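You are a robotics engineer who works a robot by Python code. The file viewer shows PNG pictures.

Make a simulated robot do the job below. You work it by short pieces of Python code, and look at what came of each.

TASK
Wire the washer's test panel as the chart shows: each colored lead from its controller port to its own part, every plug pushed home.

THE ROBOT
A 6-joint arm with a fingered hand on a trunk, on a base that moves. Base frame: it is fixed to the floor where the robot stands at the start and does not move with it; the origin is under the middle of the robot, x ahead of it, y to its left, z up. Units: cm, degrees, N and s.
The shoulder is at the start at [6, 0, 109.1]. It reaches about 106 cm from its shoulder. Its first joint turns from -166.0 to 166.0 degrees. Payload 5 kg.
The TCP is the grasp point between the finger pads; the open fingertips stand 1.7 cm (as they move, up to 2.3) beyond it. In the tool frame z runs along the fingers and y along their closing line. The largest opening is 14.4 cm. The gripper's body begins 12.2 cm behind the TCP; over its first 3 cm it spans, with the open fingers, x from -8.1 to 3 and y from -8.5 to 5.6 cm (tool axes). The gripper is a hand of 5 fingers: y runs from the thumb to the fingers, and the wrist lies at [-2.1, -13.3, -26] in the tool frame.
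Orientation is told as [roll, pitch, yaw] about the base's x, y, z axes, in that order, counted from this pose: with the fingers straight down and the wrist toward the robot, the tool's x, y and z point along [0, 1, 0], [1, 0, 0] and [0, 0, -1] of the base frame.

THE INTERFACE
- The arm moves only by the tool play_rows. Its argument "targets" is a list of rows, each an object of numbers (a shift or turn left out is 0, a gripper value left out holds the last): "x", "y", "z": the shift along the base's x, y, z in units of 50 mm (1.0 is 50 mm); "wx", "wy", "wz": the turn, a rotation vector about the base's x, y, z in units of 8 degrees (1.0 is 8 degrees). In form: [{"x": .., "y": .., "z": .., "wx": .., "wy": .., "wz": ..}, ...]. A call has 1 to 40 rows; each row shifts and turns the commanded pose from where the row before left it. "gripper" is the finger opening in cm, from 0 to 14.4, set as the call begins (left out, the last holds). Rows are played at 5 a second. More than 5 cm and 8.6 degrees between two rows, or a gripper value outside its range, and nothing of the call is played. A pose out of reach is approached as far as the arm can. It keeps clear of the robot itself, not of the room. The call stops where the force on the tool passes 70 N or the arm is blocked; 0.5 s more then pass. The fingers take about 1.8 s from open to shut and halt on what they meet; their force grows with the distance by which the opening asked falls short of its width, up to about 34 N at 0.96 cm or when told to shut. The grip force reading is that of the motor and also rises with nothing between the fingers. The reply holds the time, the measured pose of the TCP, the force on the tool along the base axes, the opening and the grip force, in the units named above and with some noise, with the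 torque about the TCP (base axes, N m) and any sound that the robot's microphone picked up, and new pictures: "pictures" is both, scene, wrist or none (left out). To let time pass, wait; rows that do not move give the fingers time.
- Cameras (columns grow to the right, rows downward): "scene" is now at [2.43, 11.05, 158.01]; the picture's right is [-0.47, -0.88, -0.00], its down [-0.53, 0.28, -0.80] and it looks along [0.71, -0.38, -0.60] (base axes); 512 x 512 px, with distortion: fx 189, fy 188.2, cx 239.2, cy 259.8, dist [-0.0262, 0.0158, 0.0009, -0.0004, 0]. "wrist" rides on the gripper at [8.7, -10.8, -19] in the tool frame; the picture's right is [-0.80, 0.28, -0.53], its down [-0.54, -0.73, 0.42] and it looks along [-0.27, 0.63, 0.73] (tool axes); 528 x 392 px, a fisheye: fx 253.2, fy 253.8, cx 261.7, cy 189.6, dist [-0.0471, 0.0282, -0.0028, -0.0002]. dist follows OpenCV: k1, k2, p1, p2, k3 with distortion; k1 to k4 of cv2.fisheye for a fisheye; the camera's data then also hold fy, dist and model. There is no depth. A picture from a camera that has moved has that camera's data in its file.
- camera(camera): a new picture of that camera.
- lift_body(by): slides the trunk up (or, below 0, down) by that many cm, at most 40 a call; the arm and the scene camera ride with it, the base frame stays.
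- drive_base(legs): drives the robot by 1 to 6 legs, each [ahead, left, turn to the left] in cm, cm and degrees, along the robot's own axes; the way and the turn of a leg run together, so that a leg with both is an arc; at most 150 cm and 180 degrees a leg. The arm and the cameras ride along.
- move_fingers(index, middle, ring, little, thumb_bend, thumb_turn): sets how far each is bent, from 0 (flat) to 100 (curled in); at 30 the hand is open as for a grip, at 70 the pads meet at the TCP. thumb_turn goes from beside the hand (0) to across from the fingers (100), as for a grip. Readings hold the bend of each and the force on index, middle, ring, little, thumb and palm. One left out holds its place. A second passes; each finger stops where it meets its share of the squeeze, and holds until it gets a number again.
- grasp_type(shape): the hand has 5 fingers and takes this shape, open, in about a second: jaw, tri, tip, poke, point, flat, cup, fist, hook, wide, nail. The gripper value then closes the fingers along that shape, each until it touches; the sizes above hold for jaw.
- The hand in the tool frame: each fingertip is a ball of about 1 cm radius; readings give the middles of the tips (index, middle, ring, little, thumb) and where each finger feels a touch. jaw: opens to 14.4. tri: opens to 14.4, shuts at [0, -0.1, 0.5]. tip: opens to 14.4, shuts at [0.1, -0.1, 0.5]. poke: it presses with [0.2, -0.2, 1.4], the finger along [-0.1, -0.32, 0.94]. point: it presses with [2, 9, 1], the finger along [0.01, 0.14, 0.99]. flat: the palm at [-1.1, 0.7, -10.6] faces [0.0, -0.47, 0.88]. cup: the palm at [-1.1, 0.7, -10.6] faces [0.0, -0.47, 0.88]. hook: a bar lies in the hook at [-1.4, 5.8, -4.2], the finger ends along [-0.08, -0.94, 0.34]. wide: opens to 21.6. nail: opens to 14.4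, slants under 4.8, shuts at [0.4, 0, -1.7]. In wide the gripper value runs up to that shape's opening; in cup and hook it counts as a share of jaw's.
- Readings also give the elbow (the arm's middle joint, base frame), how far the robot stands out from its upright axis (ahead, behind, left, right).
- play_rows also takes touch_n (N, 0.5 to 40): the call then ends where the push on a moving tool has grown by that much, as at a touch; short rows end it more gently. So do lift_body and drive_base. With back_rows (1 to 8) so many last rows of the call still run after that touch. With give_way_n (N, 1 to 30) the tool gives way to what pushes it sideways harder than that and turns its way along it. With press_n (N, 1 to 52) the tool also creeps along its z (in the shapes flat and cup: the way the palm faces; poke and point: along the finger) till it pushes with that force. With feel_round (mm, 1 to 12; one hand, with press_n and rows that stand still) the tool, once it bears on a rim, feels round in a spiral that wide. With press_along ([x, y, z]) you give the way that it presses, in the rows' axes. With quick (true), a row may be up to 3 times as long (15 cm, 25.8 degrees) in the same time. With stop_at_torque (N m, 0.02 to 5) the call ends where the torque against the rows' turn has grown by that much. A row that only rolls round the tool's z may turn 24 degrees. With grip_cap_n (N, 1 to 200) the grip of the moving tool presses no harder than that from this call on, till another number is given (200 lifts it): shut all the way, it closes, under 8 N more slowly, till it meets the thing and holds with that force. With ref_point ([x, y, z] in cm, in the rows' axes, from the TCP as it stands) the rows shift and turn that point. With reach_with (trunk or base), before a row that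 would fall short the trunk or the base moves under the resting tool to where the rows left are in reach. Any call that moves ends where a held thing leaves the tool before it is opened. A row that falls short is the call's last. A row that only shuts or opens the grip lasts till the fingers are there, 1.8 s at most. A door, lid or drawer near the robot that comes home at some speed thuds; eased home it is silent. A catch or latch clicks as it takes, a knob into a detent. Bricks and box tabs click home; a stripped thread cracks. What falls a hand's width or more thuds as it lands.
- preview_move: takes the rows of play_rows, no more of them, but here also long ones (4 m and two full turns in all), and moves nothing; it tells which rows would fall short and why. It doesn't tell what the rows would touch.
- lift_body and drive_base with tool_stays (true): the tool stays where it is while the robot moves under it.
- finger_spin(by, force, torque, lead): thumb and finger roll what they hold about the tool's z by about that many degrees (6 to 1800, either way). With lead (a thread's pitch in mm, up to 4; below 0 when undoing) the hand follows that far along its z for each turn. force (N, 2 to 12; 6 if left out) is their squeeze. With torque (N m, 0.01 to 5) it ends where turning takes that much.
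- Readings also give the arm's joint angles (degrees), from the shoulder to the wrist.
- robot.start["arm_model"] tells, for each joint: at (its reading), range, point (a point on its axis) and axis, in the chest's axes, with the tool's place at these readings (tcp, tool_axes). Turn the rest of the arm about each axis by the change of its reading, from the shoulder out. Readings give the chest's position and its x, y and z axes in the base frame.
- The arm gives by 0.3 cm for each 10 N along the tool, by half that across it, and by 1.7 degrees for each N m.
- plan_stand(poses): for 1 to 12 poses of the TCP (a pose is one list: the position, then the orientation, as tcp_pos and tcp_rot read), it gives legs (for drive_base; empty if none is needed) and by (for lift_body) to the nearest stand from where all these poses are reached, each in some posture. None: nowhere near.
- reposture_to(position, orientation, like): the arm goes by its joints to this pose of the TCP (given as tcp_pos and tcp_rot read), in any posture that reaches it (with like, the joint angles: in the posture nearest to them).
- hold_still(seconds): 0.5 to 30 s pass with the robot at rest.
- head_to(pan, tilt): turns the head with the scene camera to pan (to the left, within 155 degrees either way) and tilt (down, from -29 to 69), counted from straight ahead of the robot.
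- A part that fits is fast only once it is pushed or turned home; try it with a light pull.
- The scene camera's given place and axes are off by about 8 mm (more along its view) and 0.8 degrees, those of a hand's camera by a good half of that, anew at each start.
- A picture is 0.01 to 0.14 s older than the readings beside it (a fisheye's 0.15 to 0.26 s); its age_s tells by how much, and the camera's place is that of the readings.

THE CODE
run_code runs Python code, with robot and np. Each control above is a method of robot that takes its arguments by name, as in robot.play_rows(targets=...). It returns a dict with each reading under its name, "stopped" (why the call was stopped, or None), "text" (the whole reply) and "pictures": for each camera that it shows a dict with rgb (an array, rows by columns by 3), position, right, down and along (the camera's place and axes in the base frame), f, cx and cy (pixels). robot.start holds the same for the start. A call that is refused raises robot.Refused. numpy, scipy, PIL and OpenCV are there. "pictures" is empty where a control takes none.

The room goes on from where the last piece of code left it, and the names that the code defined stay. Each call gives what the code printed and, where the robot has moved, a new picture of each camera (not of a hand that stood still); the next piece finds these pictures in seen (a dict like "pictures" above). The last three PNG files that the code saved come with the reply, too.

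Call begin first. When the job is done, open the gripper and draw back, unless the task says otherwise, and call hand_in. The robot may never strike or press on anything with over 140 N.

Request:
begin()

```text
The code runs in /workdir/runs/start0.
time_s: 0.0
tcp_pos: [34.86, -29.52, 136.36]
tcp_rot: [0.0, 0.0, 0.0]
contact_force: [0.4, 0.6, 0.3]
moment: [0.02, -0.02, 0.01]
width: 14.39
grasp_force: 0.1
shape: jaw
bend: [30.0, 30.0, 30.0, 30.0, 30.0, 97.0]
finger forces: [0.1, 0.0, 0.1, 0.0, 0.0, 0.1]
fingertips: [[0.95, 8.12, 0.45], [-1.61, 8.16, 0.55], [-3.85, 8.33, -0.03], [-6.07, 7.95, -2.64], [0.0, -8.31, 0.24]]
joint angles: [64.0, -9.6, 0.0, 79.5, -3.7, 111.7, -94.0]
elbow: [5.14, 1.97, 144.91]
trunk travel left (down, up): [-50.0, 9.0]
robot x, y, heading: [-0.03, 0.03, -0.2]
stands out: [45.5, 31.9, 31.9, 38.3]
chest position: [-0.03, -0.15, 109.16]
chest axes: [[1.0, 0.0, -0.0001], [0.0, 1.0, 0.0003], [0.0001, -0.0003, 1.0]]
head pan, tilt: [-28.1, 36.7]
at 0 s; pictures: scene, wrist
```

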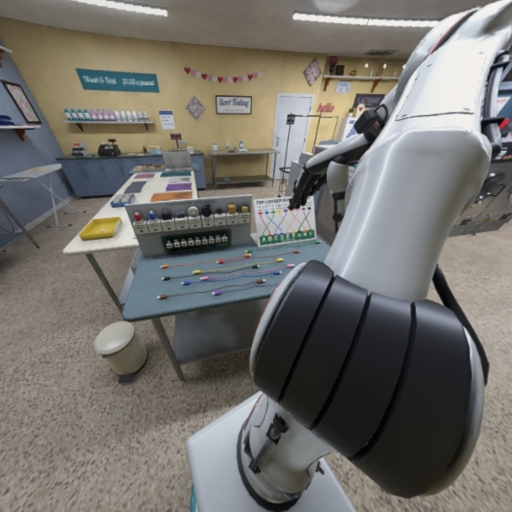

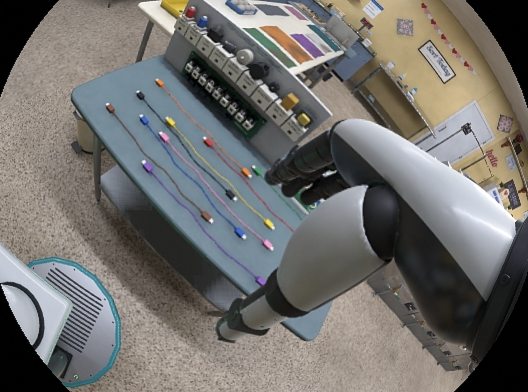

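```python
import json, cv2, os
from PIL import Image
s=robot.start
for k,v in s.items():
    if k not in('pictures','text'): print(k, v)
for k,p in s['pictures'].items():
    print(k,{a:b for a,b in p.items() if a!='rgb'})
def save(img,name,sc=1,crop=None):
    if crop: x0,y0,x1,y1=crop; img=img[y0:y1,x0:x1]
    im=Image.fromarray(np.asarray(img).astype(np.uint8))
    if sc!=1: im=im.resize((int(im.width*sc),int(im.height*sc)),Image.LANCZOS)
    im.save(name)
save(s['pictures']['scene']['rgb'],'a.png',5,(110,170,340,330))
save(s['pictures']['wrist']['rgb'],'b.png',3,(50,0,380,340))
```

```text
stopped None
time_s 0.0
tcp_pos [34.86, -29.52, 136.36]
tcp_rot [0.0, 0.0, 0.0]
contact_force [0.4, 0.6, 0.3]
moment [0.02, -0.02, 0.01]
width 14.39
grasp_force 0.1
shape jaw
bend [30.0, 30.0, 30.0, 30.0, 30.0, 97.0]
finger forces [0.1, 0.0, 0.1, 0.0, 0.0, 0.1]
fingertips [[0.95, 8.12, 0.45], [-1.61, 8.16, 0.55], [-3.85, 8.33, -0.03], [-6.07, 7.95, -2.64], [0.0, -8.31, 0.24]]
joint angles [64.0, -9.6, 0.0, 79.5, -3.7, 111.7, -94.0]
elbow [5.14, 1.97, 144.91]
trunk travel left (down, up) [-50.0, 9.0]
robot x, y, heading [-0.03, 0.03, -0.2]
stands out [45.5, 31.9, 31.9, 38.3]
chest position [-0.03, -0.15, 109.16]
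chest axes [[1.0, 0.0, -0.0001], [0.0, 1.0, 0.0003], [0.0001, -0.0003, 1.0]]
head pan, tilt [-28.1, 36.7]
arm_model {'at': [63.97, -9.61, 0.0, 79.47, -3.65, 111.69, -93.96], 'range': [[-164.0, 164.0], [-84.0, 118.0], [0.0, 0.0], [2.0, 147.0], [-164.0, 164.0], [-164.0, 164.0], [-172.0, 172.0]], 'point': [[5.99, 0.02, -17.14], [5.99, 0.03, 0.02], [5.21, 1.62, 10.49], [5.09, 1.88, 35.55], [9.91, -7.99, 43.75], [21.4, -31.52, 53.37], [25.62, -31.52, 47.78]], 'axis': [[0.0001, -0.0003, -1.0], [0.8985, 0.4389, 0.0], [0.0, 0.0, 0.0], [0.8985, 0.4389, 0.0], [0.412, -0.8435, 0.3446], [0.9909, -0.0597, 0.1205], [0.6019, -0.0003, -0.7986]], 'slides': [False, False, False, False, False, False, False], 'tcp': [34.74, -29.4, 27.35], 'tool_axes': [[0.0, 1.0, -0.0003], [1.0, 0.0, 0.0001], [0.0001, -0.0003, -1.0]]}
scene {'position': array([  2.43,  11.05, 158.01]), 'right': array([-4.704e-01, -8.824e-01, -2.000e-04]), 'down': array([-0.5279,  0.2816, -0.8013]), 'along': array([ 0.7071, -0.3768, -0.5983]), 'f': 189.0, 'cx': 239.2, 'cy': 259.8, 'fy': 188.2, 'dist': array([-0.0262,  0.0158,  0.0009, -0.0004,  0.    ]), 'model': 'radial', 'age_s': 0.021}
wrist {'position': array([ 23.84, -20.66, 155.18]), 'right': array([ 0.2836, -0.7959,  0.5349]), 'down': array([-0.7254, -0.5429, -0.4232]), 'along': array([ 0.6273, -0.268 , -0.7313]), 'f': 253.2, 'cx': 261.7, 'cy': 189.6, 'fy': 253.8, 'dist': array([-0.0471,  0.0282, -0.0028, -0.0002]), 'model': 'fisheye', 'age_s': 0.233}
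at 0 s; pictures: a.png, b.png
```

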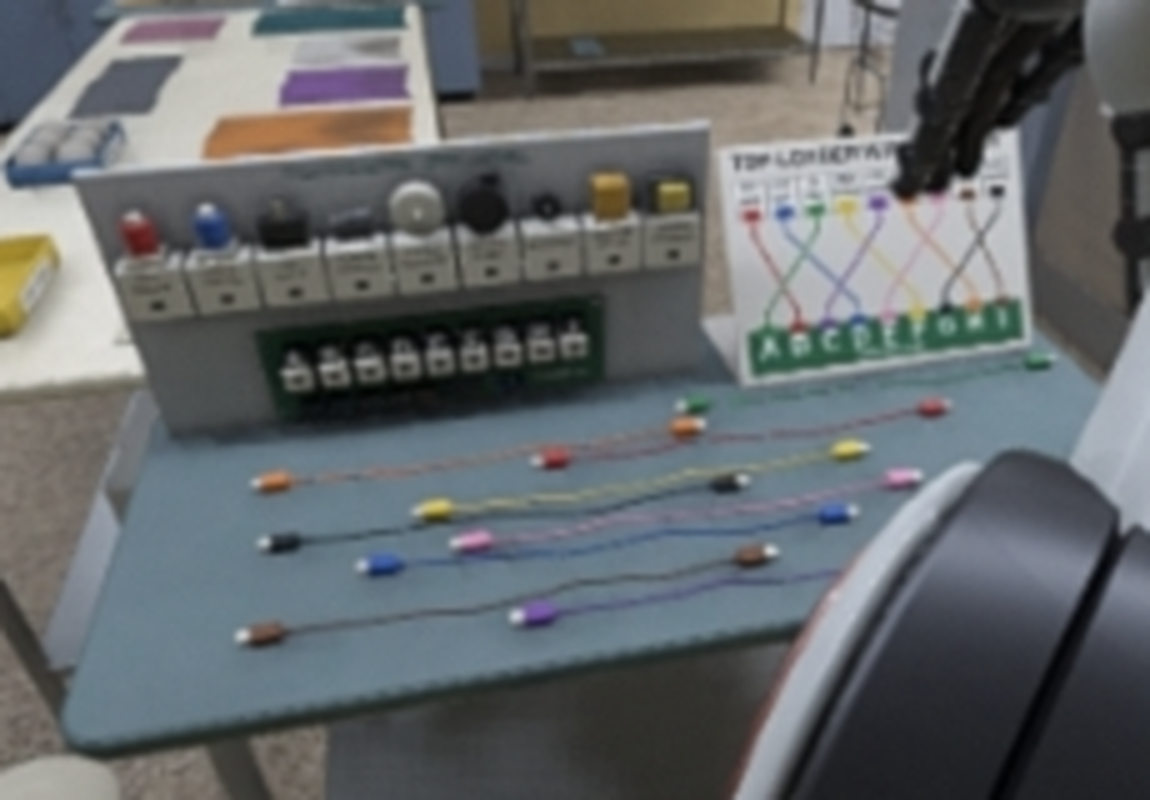

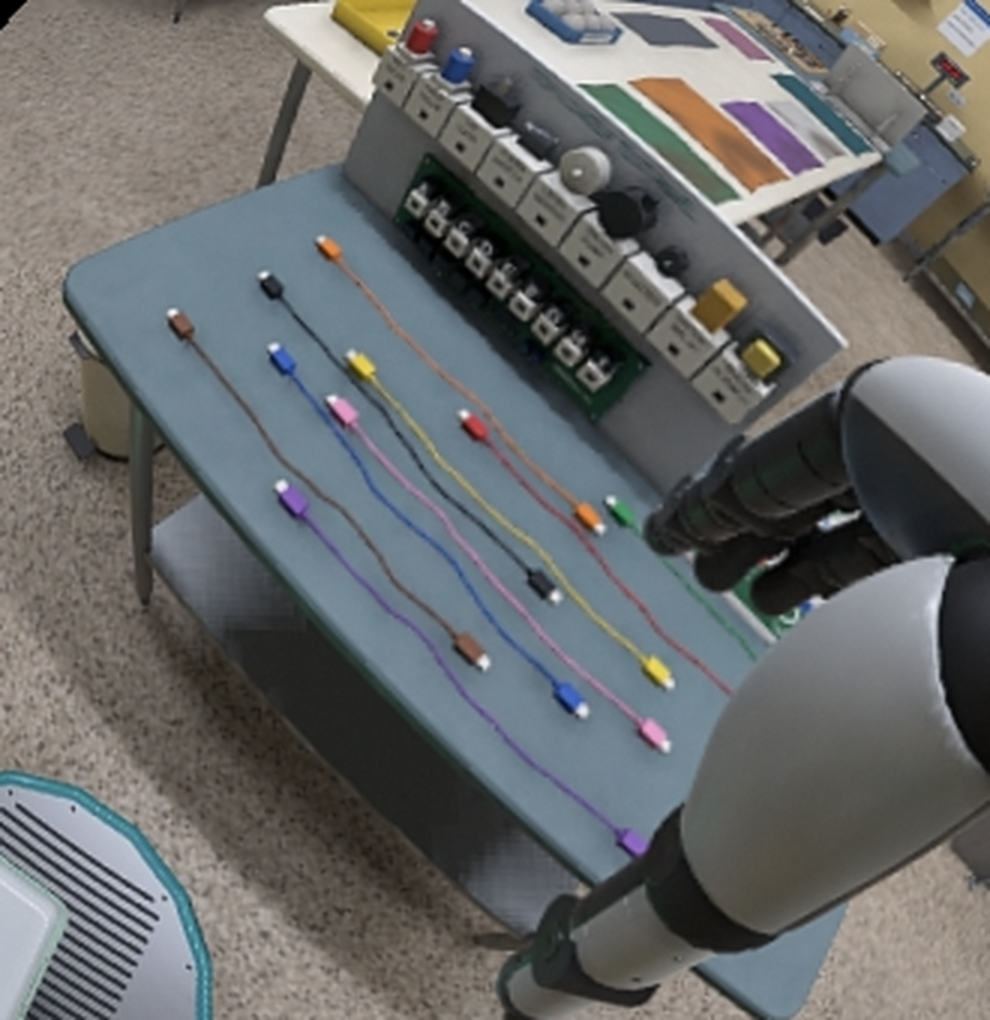

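```python
from scipy.spatial.transform import Rotation as Rot
np.set_printoptions(precision=2,suppress=True,linewidth=150)
def Kof(p): return np.array([[p['f'],0,p['cx']],[0,p['fy'],p['cy']],[0,0,1.]])
def Rof(p):
    R=np.stack([p['right'],p['down'],p['along']],1); U,_,V=np.linalg.svd(R); return U@V
def rays(p,uv):
    uv=np.array(uv,float).reshape(-1,1,2)
    if p['model']=='fisheye': n=cv2.fisheye.undistortPoints(uv,Kof(p),np.array(p['dist'],float))
    else: n=cv2.undistortPoints(uv,Kof(p),np.array(p['dist'],float))
    n=n.reshape(-1,2); d=np.c_[n,np.ones(len(n))]@Rof(p).T
    return d/np.linalg.norm(d,axis=1,keepdims=True)
def ray(p,u,v): return rays(p,[(u,v)])[0]
def proj(p,P):
    P=np.array(P,float); sh=P.shape[:-1]; P=P.reshape(-1,3)
    c=(P-p['position'])@Rof(p)
    if p['model']=='fisheye':
        r=np.hypot(c[:,0],c[:,1])+1e-12; th=np.arctan2(r,c[:,2]); k=p['dist']
        td=th*(1+k[0]*th**2+k[1]*th**4+k[2]*th**6+k[3]*th**8)
        uv=np.c_[p['f']*td*c[:,0]/r+p['cx'],p['fy']*td*c[:,1]/r+p['cy']]
    else:
        uv=cv2.projectPoints(c.reshape(-1,1,3),np.zeros(3),np.zeros(3),Kof(p),np.array(p['dist'],float))[0].reshape(-1,2)
    return uv.reshape(sh+(2,))
def tri(obs):
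    A=np.zeros((3,3));b=np.zeros(3)
    for p,u,v in obs:
        d=ray(p,u,v);M=np.eye(3)-np.outer(d,d);A+=M;b+=M@p['position']
    X=np.linalg.solve(A,b)
    return X,[float(np.linalg.norm(proj(p,X)-[u,v])) for p,u,v in obs]
def onplane(p,u,v,z=None,n=(0,0,1),p0=None):
    d=ray(p,u,v);n=np.array(n,float)
    if p0 is None:p0=np.array([0,0,z])
    t=(p0-p['position'])@n/(d@n);return p['position']+t*d
S0=s['pictures']['scene'];W0=s['pictures']['wrist']
def sA(x,y): return (S0,110+x/5-.4,170+y/5-.4)
def wA(x,y): return (W0,50+x/3-.33,y/3-.33)
pts={'orL':((272,483),(329,249)),'orR':((686,427),(589,517)),'brL':((265,633),(181,325)),'brR':((752,555),(469,648)),'yeR':((848,450),(657,671)),'piR':((900,478),(653,734)),'puL':((538,614),(293,502)),'grL':((695,405),(621,514)),
'portA':((297,376),(419,203)),'portI':((574,343),(594,376)),'part1':((158,305),(388,89)),'part9':((671,252),(722,405)),'panTR':((710,122),(848,346)),'panBL':((170,436),(345,165))}
for k,(a,b) in pts.items(): print(k,*tri([sA(*a),wA(*b)]))
```

```text
orL [93.05  9.28 92.65] [1.1616248274750318, 1.6697890924491607]
orR [ 79.52 -35.53  93.91] [0.9521024972935039, 1.6814229123774886]
brL [70.38 13.97 92.93] [1.309979507628077, 1.8729781933863279]
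brR [ 57.6  -30.41  93.94] [0.9831192953479743, 1.7315446606814655]
yeR [ 66.4  -48.87  94.67] [0.8132968899389298, 1.4369562735553059]
piR [ 59.48 -50.52  94.91] [0.8978485169174737, 1.5545899423801917]
puL [60.67 -8.92 93.25] [1.205515596361048, 1.9961190265060584]
grL [ 82.71 -38.71  94.02] [1.1083581847192239, 1.9544579443965802]
portA [100.99   3.28 100.3 ] [1.288997649861296, 1.8666519888850603]
portI [ 91.53 -27.13 101.09] [1.375897983157816, 2.342825805848521]
part1 [103.14  14.68 111.01] [1.8957177261603262, 2.4704893862347213]
part9 [ 88.94 -38.95 110.87] [2.1553821321379725, 3.8261303202902366]
panTR [ 90.58 -44.06 124.79] [1.4844584190023253, 2.562531261789977]
panBL [108.54  18.5   92.85] [0.19889807017733935, 0.26488602104179904]
at 0 s; pictures: none, as the robot has not moved
```

```python
for nm,uv in {'FL':(75,745),'F2':(790,635),'BL':(150,400)}.items(): print(nm,onplane(*sA(*uv),z=92.5))
for nm,uv in {'FL':(65,295),'F2':(570,890),'FR':(790,1015),'BL':(330,165)}.items(): print(nm,onplane(*wA(*uv),z=92.5))
r=robot.grasp_type(shape='tip');print(r['text'])
p1=robot.camera(camera='wrist')['pictures']['wrist']
r=robot.play_rows(targets=[{}]*10,gripper=2,pictures='both');print(r['text'])
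save(p1['rgb'],'a.png',2);save(r['pictures']['wrist']['rgb'],'b.png',2)
```

```text
FL [66.27 30.38 92.5 ]
F2 [ 48.67 -28.38  92.5 ]
BL [118.88  19.96  92.5 ]
FL [64.38 27.21 92.5 ]
F2 [ 41.39 -48.95  92.5 ]
FR [ 37.66 -78.79  92.5 ]
BL [106.97  20.05  92.5 ]
time_s: 0.9
tcp_pos: [34.84, -29.52, 136.39]
tcp_rot: [-0.1, 0.0, -0.1]
contact_force: [-0.4, -0.7, 0.4]
moment: [-0.02, 0.04, 0.0]
width: 13.99
grasp_force: 0.0
shape: tip
bend: [32.0, 90.0, 94.0, 93.0, 31.0, 97.0]
finger forces: [0.0, 0.0, 0.0, 0.0, 0.0, 0.0]
fingertips: [[0.1, 7.64, 0.6], [-1.31, -0.55, -6.01], [-3.72, -1.03, -7.54], [-5.24, -1.33, -8.19], [0.0, -8.31, 0.24]]
joint angles: [64.0, -9.7, 0.0, 79.5, -3.7, 111.6, -93.9]
elbow: [4.89, 1.73, 144.63]
trunk travel left (down, up): [-50.0, 9.0]
robot x, y, heading: [-0.03, 0.03, -0.2]
stands out: [43.7, 31.9, 31.9, 38.3]
chest position: [-0.04, -0.15, 109.16]
chest axes: [[1.0, 0.0, 0.0], [0.0, 1.0, 0.0002], [0.0, -0.0002, 1.0]]
head pan, tilt: [-28.1, 36.7]
time_s: 5.0
tcp_pos: [34.85, -29.52, 136.36]
tcp_rot: [0.0, 0.0, 0.0]
contact_force: [0.3, 0.7, -0.3]
mean force: [0.12, -0.02, 0.11]
moment: [-0.03, 0.01, 0.01]
width: 2.09
grasp_force: 0.0
shape: tip
bend: [64.0, 93.0, 95.0, 96.0, 64.0, 100.0]
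finger forces: [0.0, 0.1, 0.1, 0.0, 0.0, 0.1]
fingertips: [[0.04, 1.88, 0.49], [-1.17, -0.47, -6.6], [-3.49, -0.97, -7.78], [-5.13, -1.17, -8.68], [0.05, -2.1, 0.39]]
joint angles: [64.0, -9.6, 0.0, 79.5, -3.7, 111.7, -94.0]
elbow: [5.16, 1.71, 144.66]
joints allow a turn about the tool's z of: [130.0, -40.0]
trunk travel left (down, up): [-50.0, 9.0]
robot x, y, heading: [-0.03, 0.03, -0.2]
stands out: [40.8, 31.9, 31.9, 38.3]
chest position: [-0.03, -0.15, 109.16]
chest axes: [[1.0, 0.0, -0.0001], [0.0, 1.0, 0.0003], [0.0001, -0.0003, 1.0]]
head pan, tilt: [-28.1, 36.7]
at 5 s; pictures: scene, wrist, a.png, b.png
```

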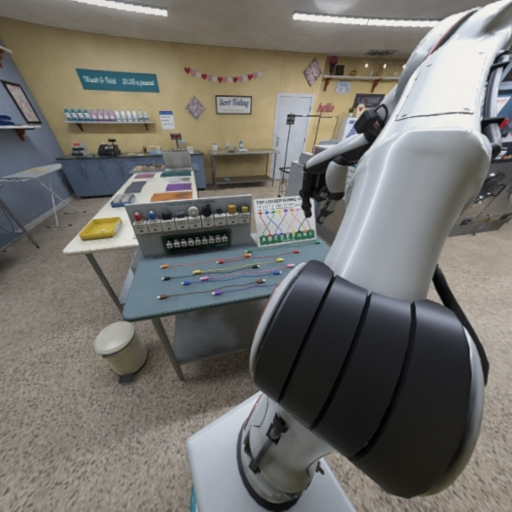

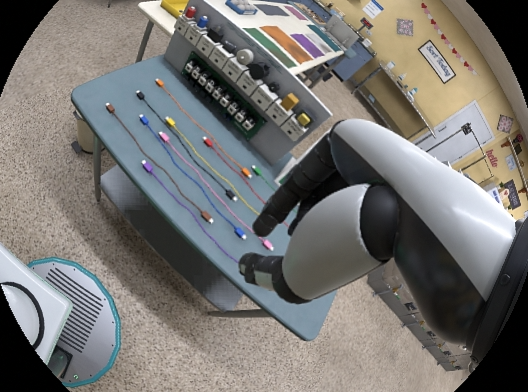

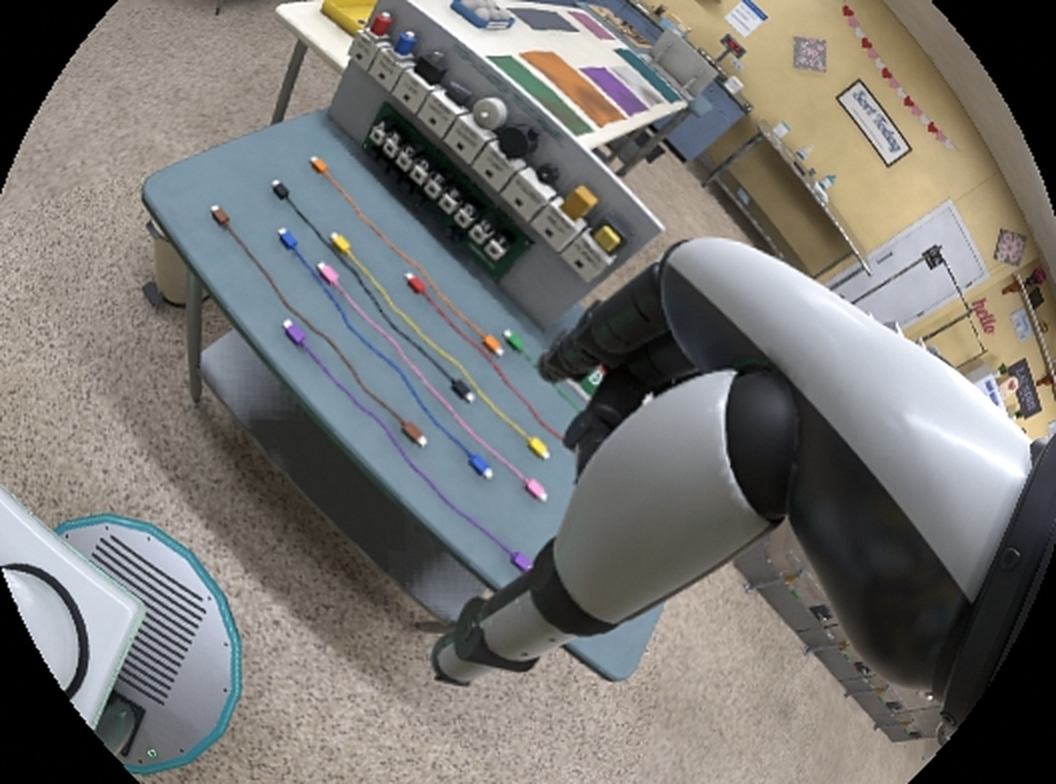

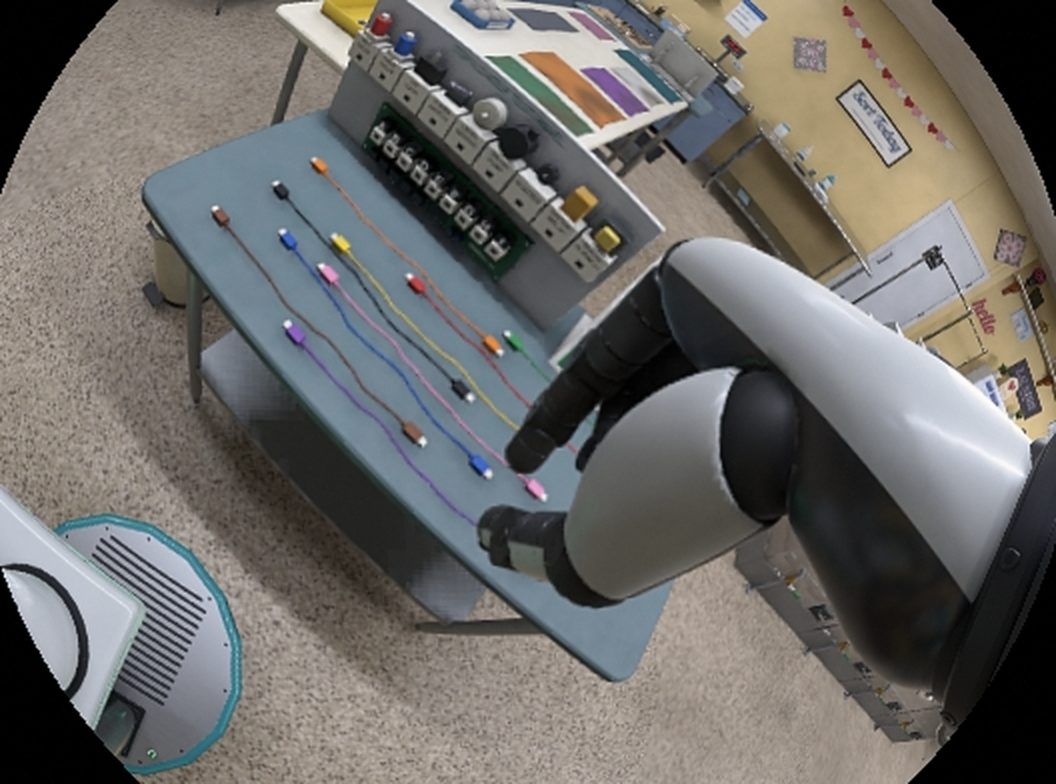

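```python
R0=np.array([[0,1,0],[1,0,0],[0,0,-1.]]).T
def Rfrom(rpy): return Rot.from_euler('xyz',rpy,degrees=True).as_matrix()@R0
def rpyof(R): return Rot.from_matrix(R@R0.T).as_euler('xyz',degrees=True)
def rv(v): return Rot.from_rotvec(np.radians(np.array(v,float))).as_matrix()
def Rz(a): return rv([0,0,a])
def Ry(a): return rv([0,a,0])
def Rx(a): return rv([a,0,0])
AM=robot.start['arm_model']
def fk(q):
    # in chest axes: returns R,p and joint points
    R=np.eye(3);t=np.zeros(3);pts=[]
    for i in range(7):
        a=np.array(AM['axis'][i]);p=np.array(AM['point'][i])
        pts.append(R@p+t)
        if np.linalg.norm(a)<.5: continue
        Ri=rv(a/np.linalg.norm(a)*(q[i]-AM['at'][i]))
        t=t+R@(p-Ri@p);R=R@Ri
    return R@np.array(AM['tool_axes']).T, R@np.array(AM['tcp'])+t, np.array(pts)
last=r
def upd(r):
    global last; last=r; return r
def pose(r=None):
    r=r or last; return np.array(r['tcp_pos'],float),Rfrom(r['tcp_rot'])
def brief(r=None):
    r=r or last
    print('t',r['time_s'],'pos',r['tcp_pos'],'rot',r['tcp_rot'],'F',r.get('mean force',r['contact_force']),'M',r['moment'],'w',r['width'],'gf',r['grasp_force'],'ff',r['finger forces'],'q',r['joint angles'],'STOP:'+str(r['stopped']) if r['stopped'] else '')
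    for l in r['text'].split('\n'):
        k=l.split(':')[0]
        if k not in ('time_s','tcp_pos','tcp_rot','contact_force','mean force','moment','width','grasp_force','shape','bend','finger forces','fingertips','joint angles','elbow','trunk travel left (down, up)','robot x, y, heading','stands out','chest position','chest axes','head pan, tilt',"joints allow a turn about the tool's z of"): print('   >>',l)
def mkrows(p0,R0_,p1,R1,step=4.0,ang=7.0,n=None):
    d=np.array(p1,float)-p0; w=np.degrees(Rot.from_matrix(R1@R0_.T).as_rotvec())
    n=n or max(1,int(np.ceil(max(np.linalg.norm(d)/step,np.linalg.norm(w)/ang))))
    row=dict(x=d[0]/n/5,y=d[1]/n/5,z=d[2]/n/5,wx=w[0]/n/8,wy=w[1]/n/8,wz=w[2]/n/8)
    return [{k:float(v) for k,v in row.items()} for _ in range(n)]
CAMP=np.array([8.7,-10.8,-19]); 
_p,_R=np.array(s['tcp_pos']),Rfrom(s['tcp_rot'])
CAMR=_R.T@Rof(W0); CAMP=_R.T@(W0['position']-_p); print(CAMP,CAMR)
print(fk(r['joint angles']))
print(list(r.keys()))
print(robot.preview_move(targets=mkrows(*pose(),[65,-20,120],Rfrom([0,-20,0]))))
```

```text
[  8.86 -11.02 -18.82] [[-0.8  -0.54 -0.27]
 [ 0.28 -0.73  0.63]
 [-0.53  0.42  0.73]]
(array([[ 0.,  1., -0.],
       [ 1., -0., -0.],
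       [-0., -0., -1.]]), array([ 34.71, -29.43,  27.31]), array([[  5.99,   0.02, -17.14],
       [  5.99,   0.03,   0.02],
       [  5.21,   1.62,  10.49],
       [  5.09,   1.87,  35.55],
       [  9.91,  -8.  ,  43.74],
       [ 21.39, -31.54,  53.34],
       [ 25.61, -31.55,  47.75]]))
['stopped', 'text', 'time_s', 'tcp_pos', 'tcp_rot', 'contact_force', 'mean force', 'moment', 'width', 'grasp_force', 'shape', 'bend', 'finger forces', 'fingertips', 'joint angles', 'elbow', "joints allow a turn about the tool's z of", 'trunk travel left (down, up)', 'robot x, y, heading', 'stands out', 'chest position', 'chest axes', 'head pan, tilt', 'pictures']
{'stopped': None, 'text': 'every row is in reach\nfingertips at the last pose, as now bent (base frame): [[66.9, -19.8, 120.2], [62.2, -21.1, 126.1], [61.3, -23.4, 127.0], [60.8, -25.1, 127.8], [63.0, -19.9, 118.9]]', 'every row is in reach': '', 'fingertips at the last pose, as now bent (base frame)': [[66.9, -19.8, 120.2], [62.2, -21.1, 126.1], [61.3, -23.4, 127.0], [60.8, -25.1, 127.8], [63.0, -19.9, 118.9]], 'pictures': {}}
at 5 s; pictures: scene, wrist
```

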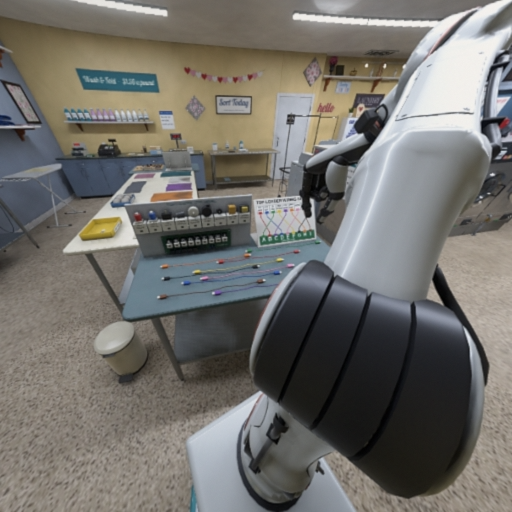

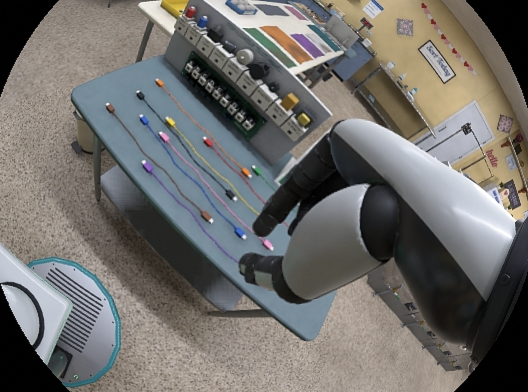

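```python
def go(p=None,R=None,step=4.0,ang=7.0,hold=0,quiet=False,check=True,n=None,**kw):
    p0,Rc=pose()
    p=p0 if p is None else np.array(p,float); R=Rc if R is None else R
    rows=mkrows(p0,Rc,p,R,step,ang,n)+[{}]*hold
    while rows:
        ch,rows=rows[:40],rows[40:]
        if check:
            t=robot.preview_move(targets=ch)['text']
            if 'every row is in reach' not in t: raise RuntimeError(t)
        r=upd(robot.play_rows(targets=ch,**kw))
        if r['stopped']: break
    if not quiet or r['stopped']: brief(r)
    return r
def wpic(): 
    r=robot.camera(camera='wrist'); return r['pictures']['wrist']
def spic():
    r=robot.camera(camera='scene'); return r['pictures']['scene']
go([68,-62,118],Rfrom([0,-20,-15]),hold=3)
C1=wpic(); save(C1['rgb'],'a.png',2.5)
```

```text
t 9.4 pos [67.69, -61.68, 118.07] rot [0.2, -19.9, -15.2] F [0.16, -0.07, 0.17] M [0.01, 0.02, 0.0] w 2.12 gf 0.1 ff [0.1, 0.0, 0.0, 0.0, 0.0, 0.0] q [55.3, 55.5, 0.0, 22.6, 20.1, 69.3, -66.4]
at 9 s; pictures: scene, wrist, a.png
```

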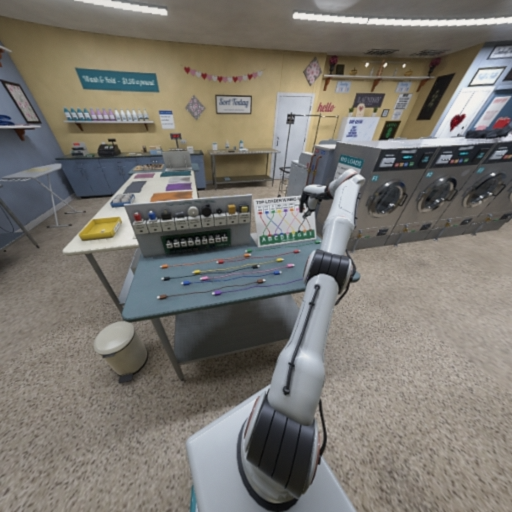

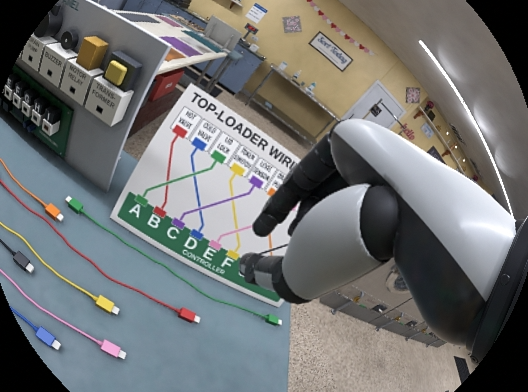

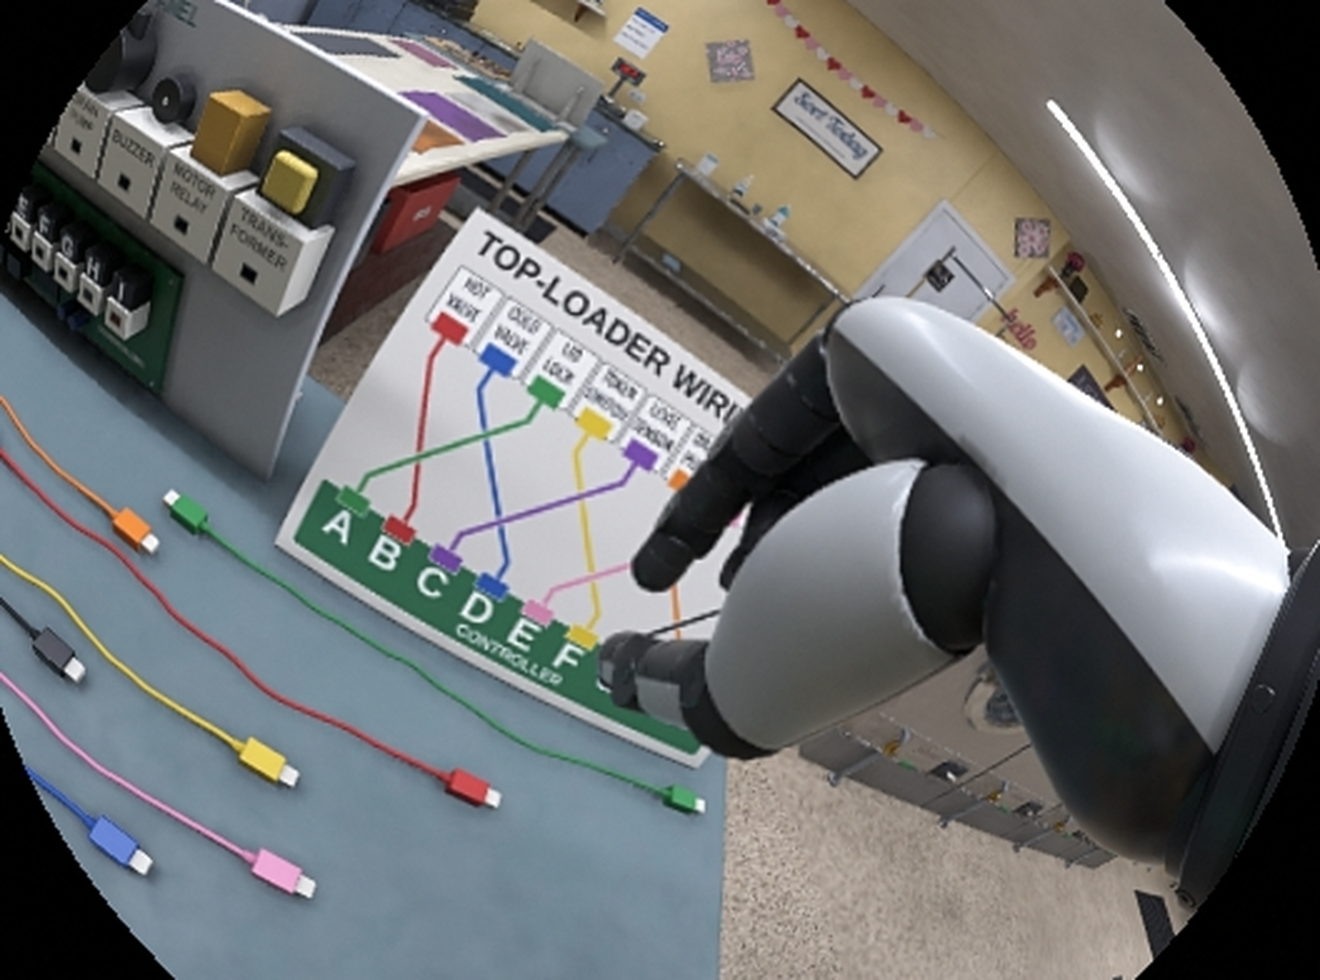

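```python
go([60,-72,120],Rfrom([0,-15,-40]),hold=3)
C2=wpic(); save(C2['rgb'],'a.png',4,(30,40,330,300))
```

```text
Traceback (most recent call last):
  File "code6", line 2, in <module>
    go([60,-72,120],Rfrom([0,-15,-40]),hold=3)
    ~~^^^^^^^^^^^^^^^^^^^^^^^^^^^^^^^^^^^^^^^^
  File "code5", line 10, in go
    if 'every row is in reach' not in t: raise RuntimeError(t)
                                         ^^^^^^^^^^^^^^^^^^^^^
RuntimeError: would fall short: row 2, 3, 4 (row 2: the arm is stretched; short by 1.1 cm and 2.0 degrees; the last pose is in reach with the trunk moved by 5.0 cm; with reach_with the robot looks for a place from which the rows are in reach)
fingertips at the last pose, as now bent (base frame): [[61.8, -73.4, 120.0], [57.8, -71.7, 126.2], [55.7, -73.0, 127.3], [54.3, -74.0, 128.1], [58.7, -71.0, 119.0]]
at 9 s; pictures: scene, wrist
```

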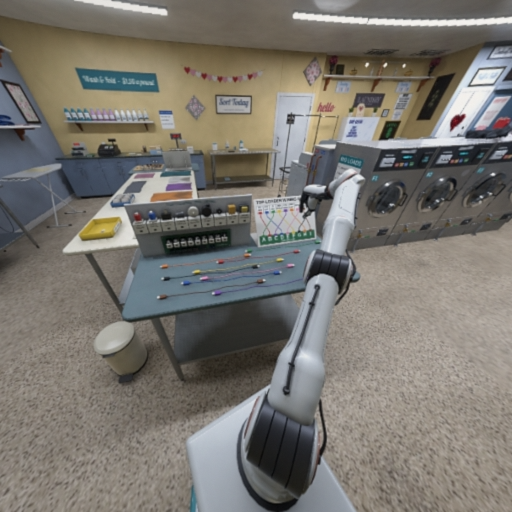

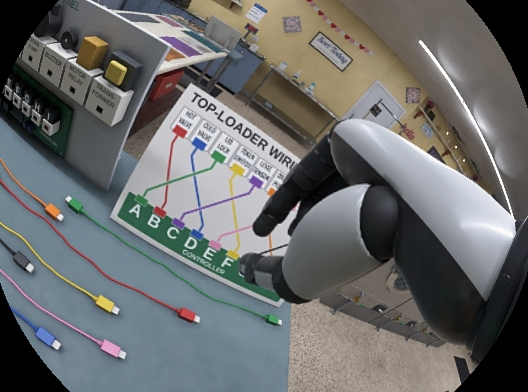

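```python
go([57,-70,117],Rfrom([0,-20,-42]),hold=3)
C2=wpic(); save(C2['rgb'],'a.png',4,(30,40,330,300))
```

```text
t 11.0 pos [57.18, -70.19, 116.98] rot [-0.2, -20.0, -41.8] F [-0.46, -0.44, -0.2] M [0.02, 0.03, 0.03] w 2.12 gf 0.1 ff [0.0, 0.0, 0.1, 0.0, 0.1, 0.1] q [59.5, 39.0, 0.0, 52.6, 15.2, 41.1, -42.2]
at 11 s; pictures: scene, wrist, a.png
```

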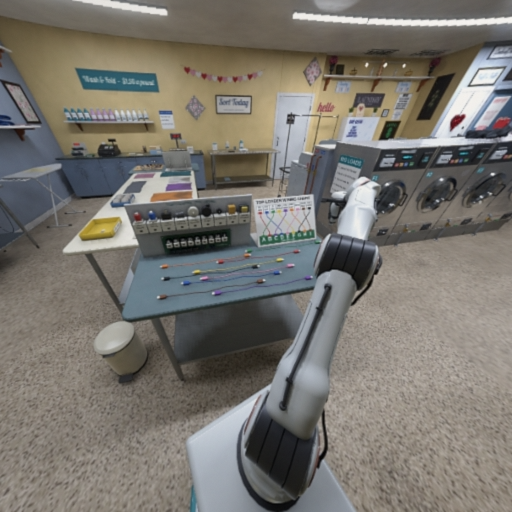

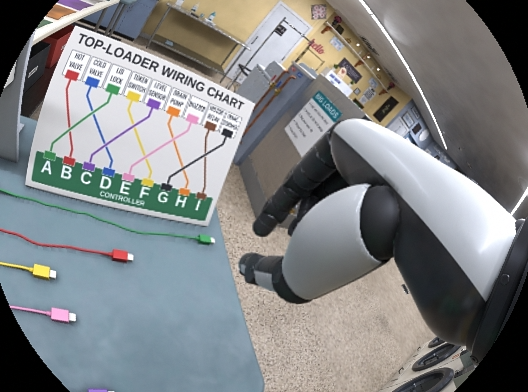

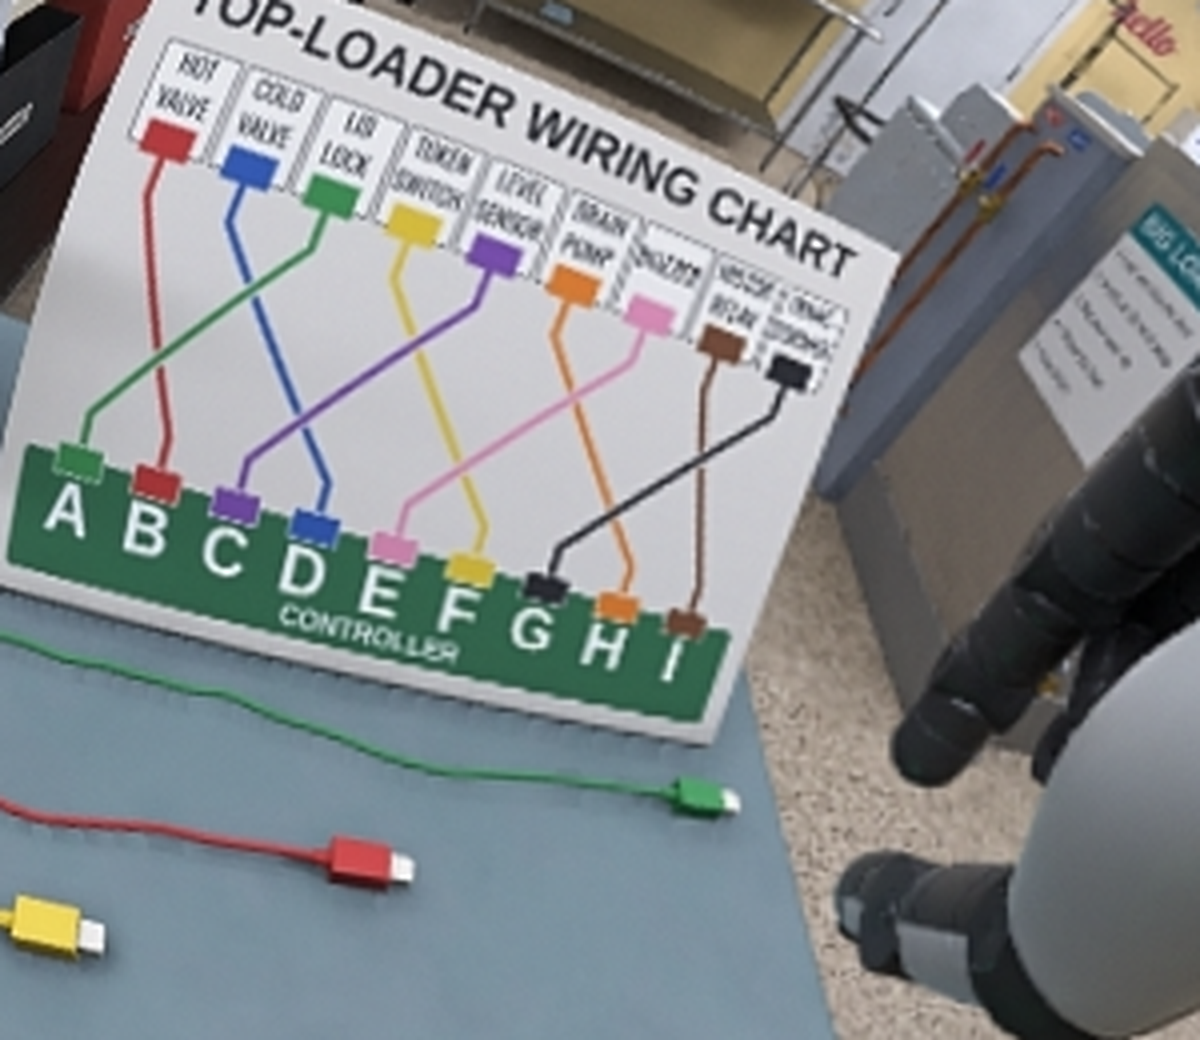

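```python
go([50,-25,125],Rfrom([0,-10,0]),hold=2)
r=upd(robot.lift_body(by=5)); brief()
r=upd(robot.drive_base(legs=[[14.5,-2,-15]])); print(r['text'])
r=upd(robot.head_to(pan=0,tilt=42))
```

```text
t 14.7 pos [50.03, -24.99, 125.0] rot [0.0, -10.1, 0.1] F [0.17, 0.49, -0.18] M [-0.02, 0.01, -0.03] w 2.12 gf 0.1 ff [0.0, 0.0, 0.1, 0.0, 0.1, 0.1] q [45.8, -11.5, 0.0, 101.8, 18.7, 69.4, -75.9] 
t 15.9 pos [50.1, -25.0, 130.07] rot [0.0, -10.1, 0.1] F [0.3, 0.2, 0.2] M [0.01, 0.0, -0.01] w 2.12 gf 0.0 ff [0.1, 0.0, 0.1, 0.0, 0.1, 0.1] q [45.9, -11.4, 0.0, 101.6, 18.6, 69.6, -76.0] 
time_s: 17.6
tcp_pos: [56.36, -40.82, 129.87]
tcp_rot: [0.0, -10.1, -14.7]
contact_force: [0.1, -0.2, 0.4]
moment: [0.02, 0.02, 0.02]
width: 2.12
grasp_force: 0.2
shape: tip
bend: [64.0, 93.0, 95.0, 96.0, 64.0, 100.0]
finger forces: [0.0, 0.1, 0.0, 0.1, 0.0, 0.1]
fingertips: [[0.04, 1.88, 0.49], [-1.17, -0.47, -6.6], [-3.49, -0.97, -7.78], [-5.13, -1.17, -8.68], [0.05, -2.1, 0.39]]
joint angles: [45.9, -11.4, 0.0, 101.6, 18.7, 69.6, -75.9]
elbow: [18.37, -2.59, 149.21]
trunk travel left (down, up): [-54.9, 4.1]
robot x, y, heading: [14.29, -3.67, -14.9]
stands out: [55.5, 31.9, 31.9, 33.9]
chest position: [14.47, -3.9, 113.9]
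chest axes: [[0.9668, -0.2555, -0.0005], [0.2555, 0.9668, 0.0002], [0.0004, -0.0003, 1.0]]
head pan, tilt: [-28.1, 36.7]
at 19 s; pictures: scene, wrist
```

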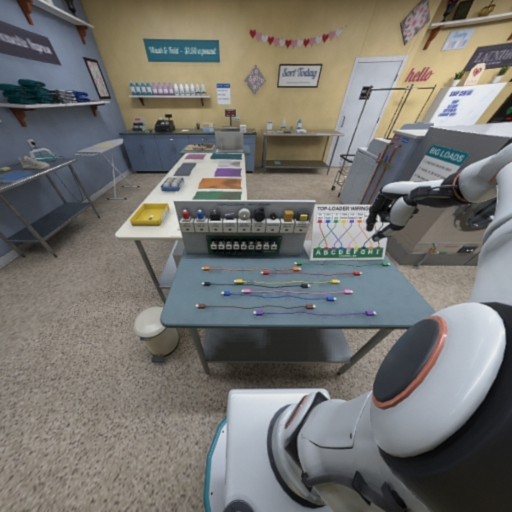

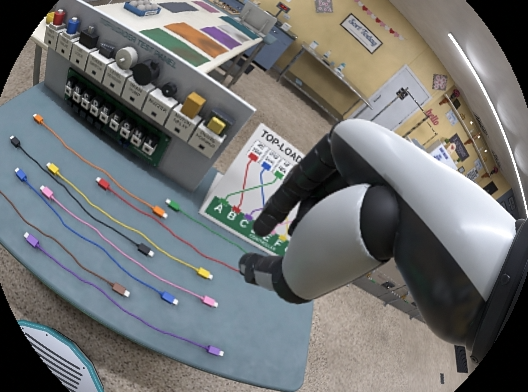

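```python
RW=Rz(-15)
def W(n,t,z): return RW@np.array([n,t,z],float)
def Wi(p): return np.array(p,float)@RW
def WR(r_,p_,y_): return RW@Rfrom([r_,p_,y_])
def shot():
    r=robot.hold_still(seconds=0.5); upd(r)
    q=robot.camera(camera='wrist'); p=dict(q['pictures']['wrist'])
    rr=q if 'tcp_pos' in q else r
    p['tp']=np.array(rr['tcp_pos']);p['tR']=Rfrom(rr['tcp_rot']);p['tips']=np.array(rr['fingertips']);p['width']=rr['width']
    return p
V={}
go(W(80,-8,112),WR(0,-15,0),hold=2); V['a']=shot(); save(V['a']['rgb'],'a.png',2.5)
go(W(82,8,110),WR(0,-15,0),hold=2); V['b']=shot(); save(V['b']['rgb'],'b.png',2.5)
go(W(82,22,110),WR(0,-15,0),hold=2); V['c']=shot(); save(V['c']['rgb'],'c.png',2.5)
print(robot.camera(camera='wrist')['text'])
```

```text
t 21.0 pos [75.32, -28.45, 112.14] rot [-0.2, -14.6, -14.8] F [1.34, 0.37, -0.09] M [-0.03, -0.04, 0.0] w 2.12 gf 0.0 ff [0.0, 0.0, 0.0, 0.0, 0.0, 0.0] q [14.5, -1.7, 0.0, 119.3, 39.7, 18.6, -57.1] 
t 23.7 pos [81.39, -13.32, 109.9] rot [0.1, -15.0, -15.3] F [0.24, 0.25, -0.31] M [0.02, 0.0, 0.02] w 2.12 gf 0.1 ff [0.1, 0.0, 0.0, 0.0, 0.0, 0.0] q [-8.0, 1.2, 0.0, 119.6, -45.1, 11.5, 44.4] 
t 25.6 pos [84.68, -0.05, 110.05] rot [-0.2, -15.0, -15.0] F [0.06, 0.32, 0.23] M [0.0, -0.01, 0.03] w 2.12 gf 0.0 ff [0.0, 0.0, 0.0, 0.0, 0.0, 0.0] q [-25.3, 6.8, 0.0, 112.9, -68.6, 26.4, 69.5] 
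taken
at 26 s; pictures: scene, wrist, a.png, b.png, c.png
```

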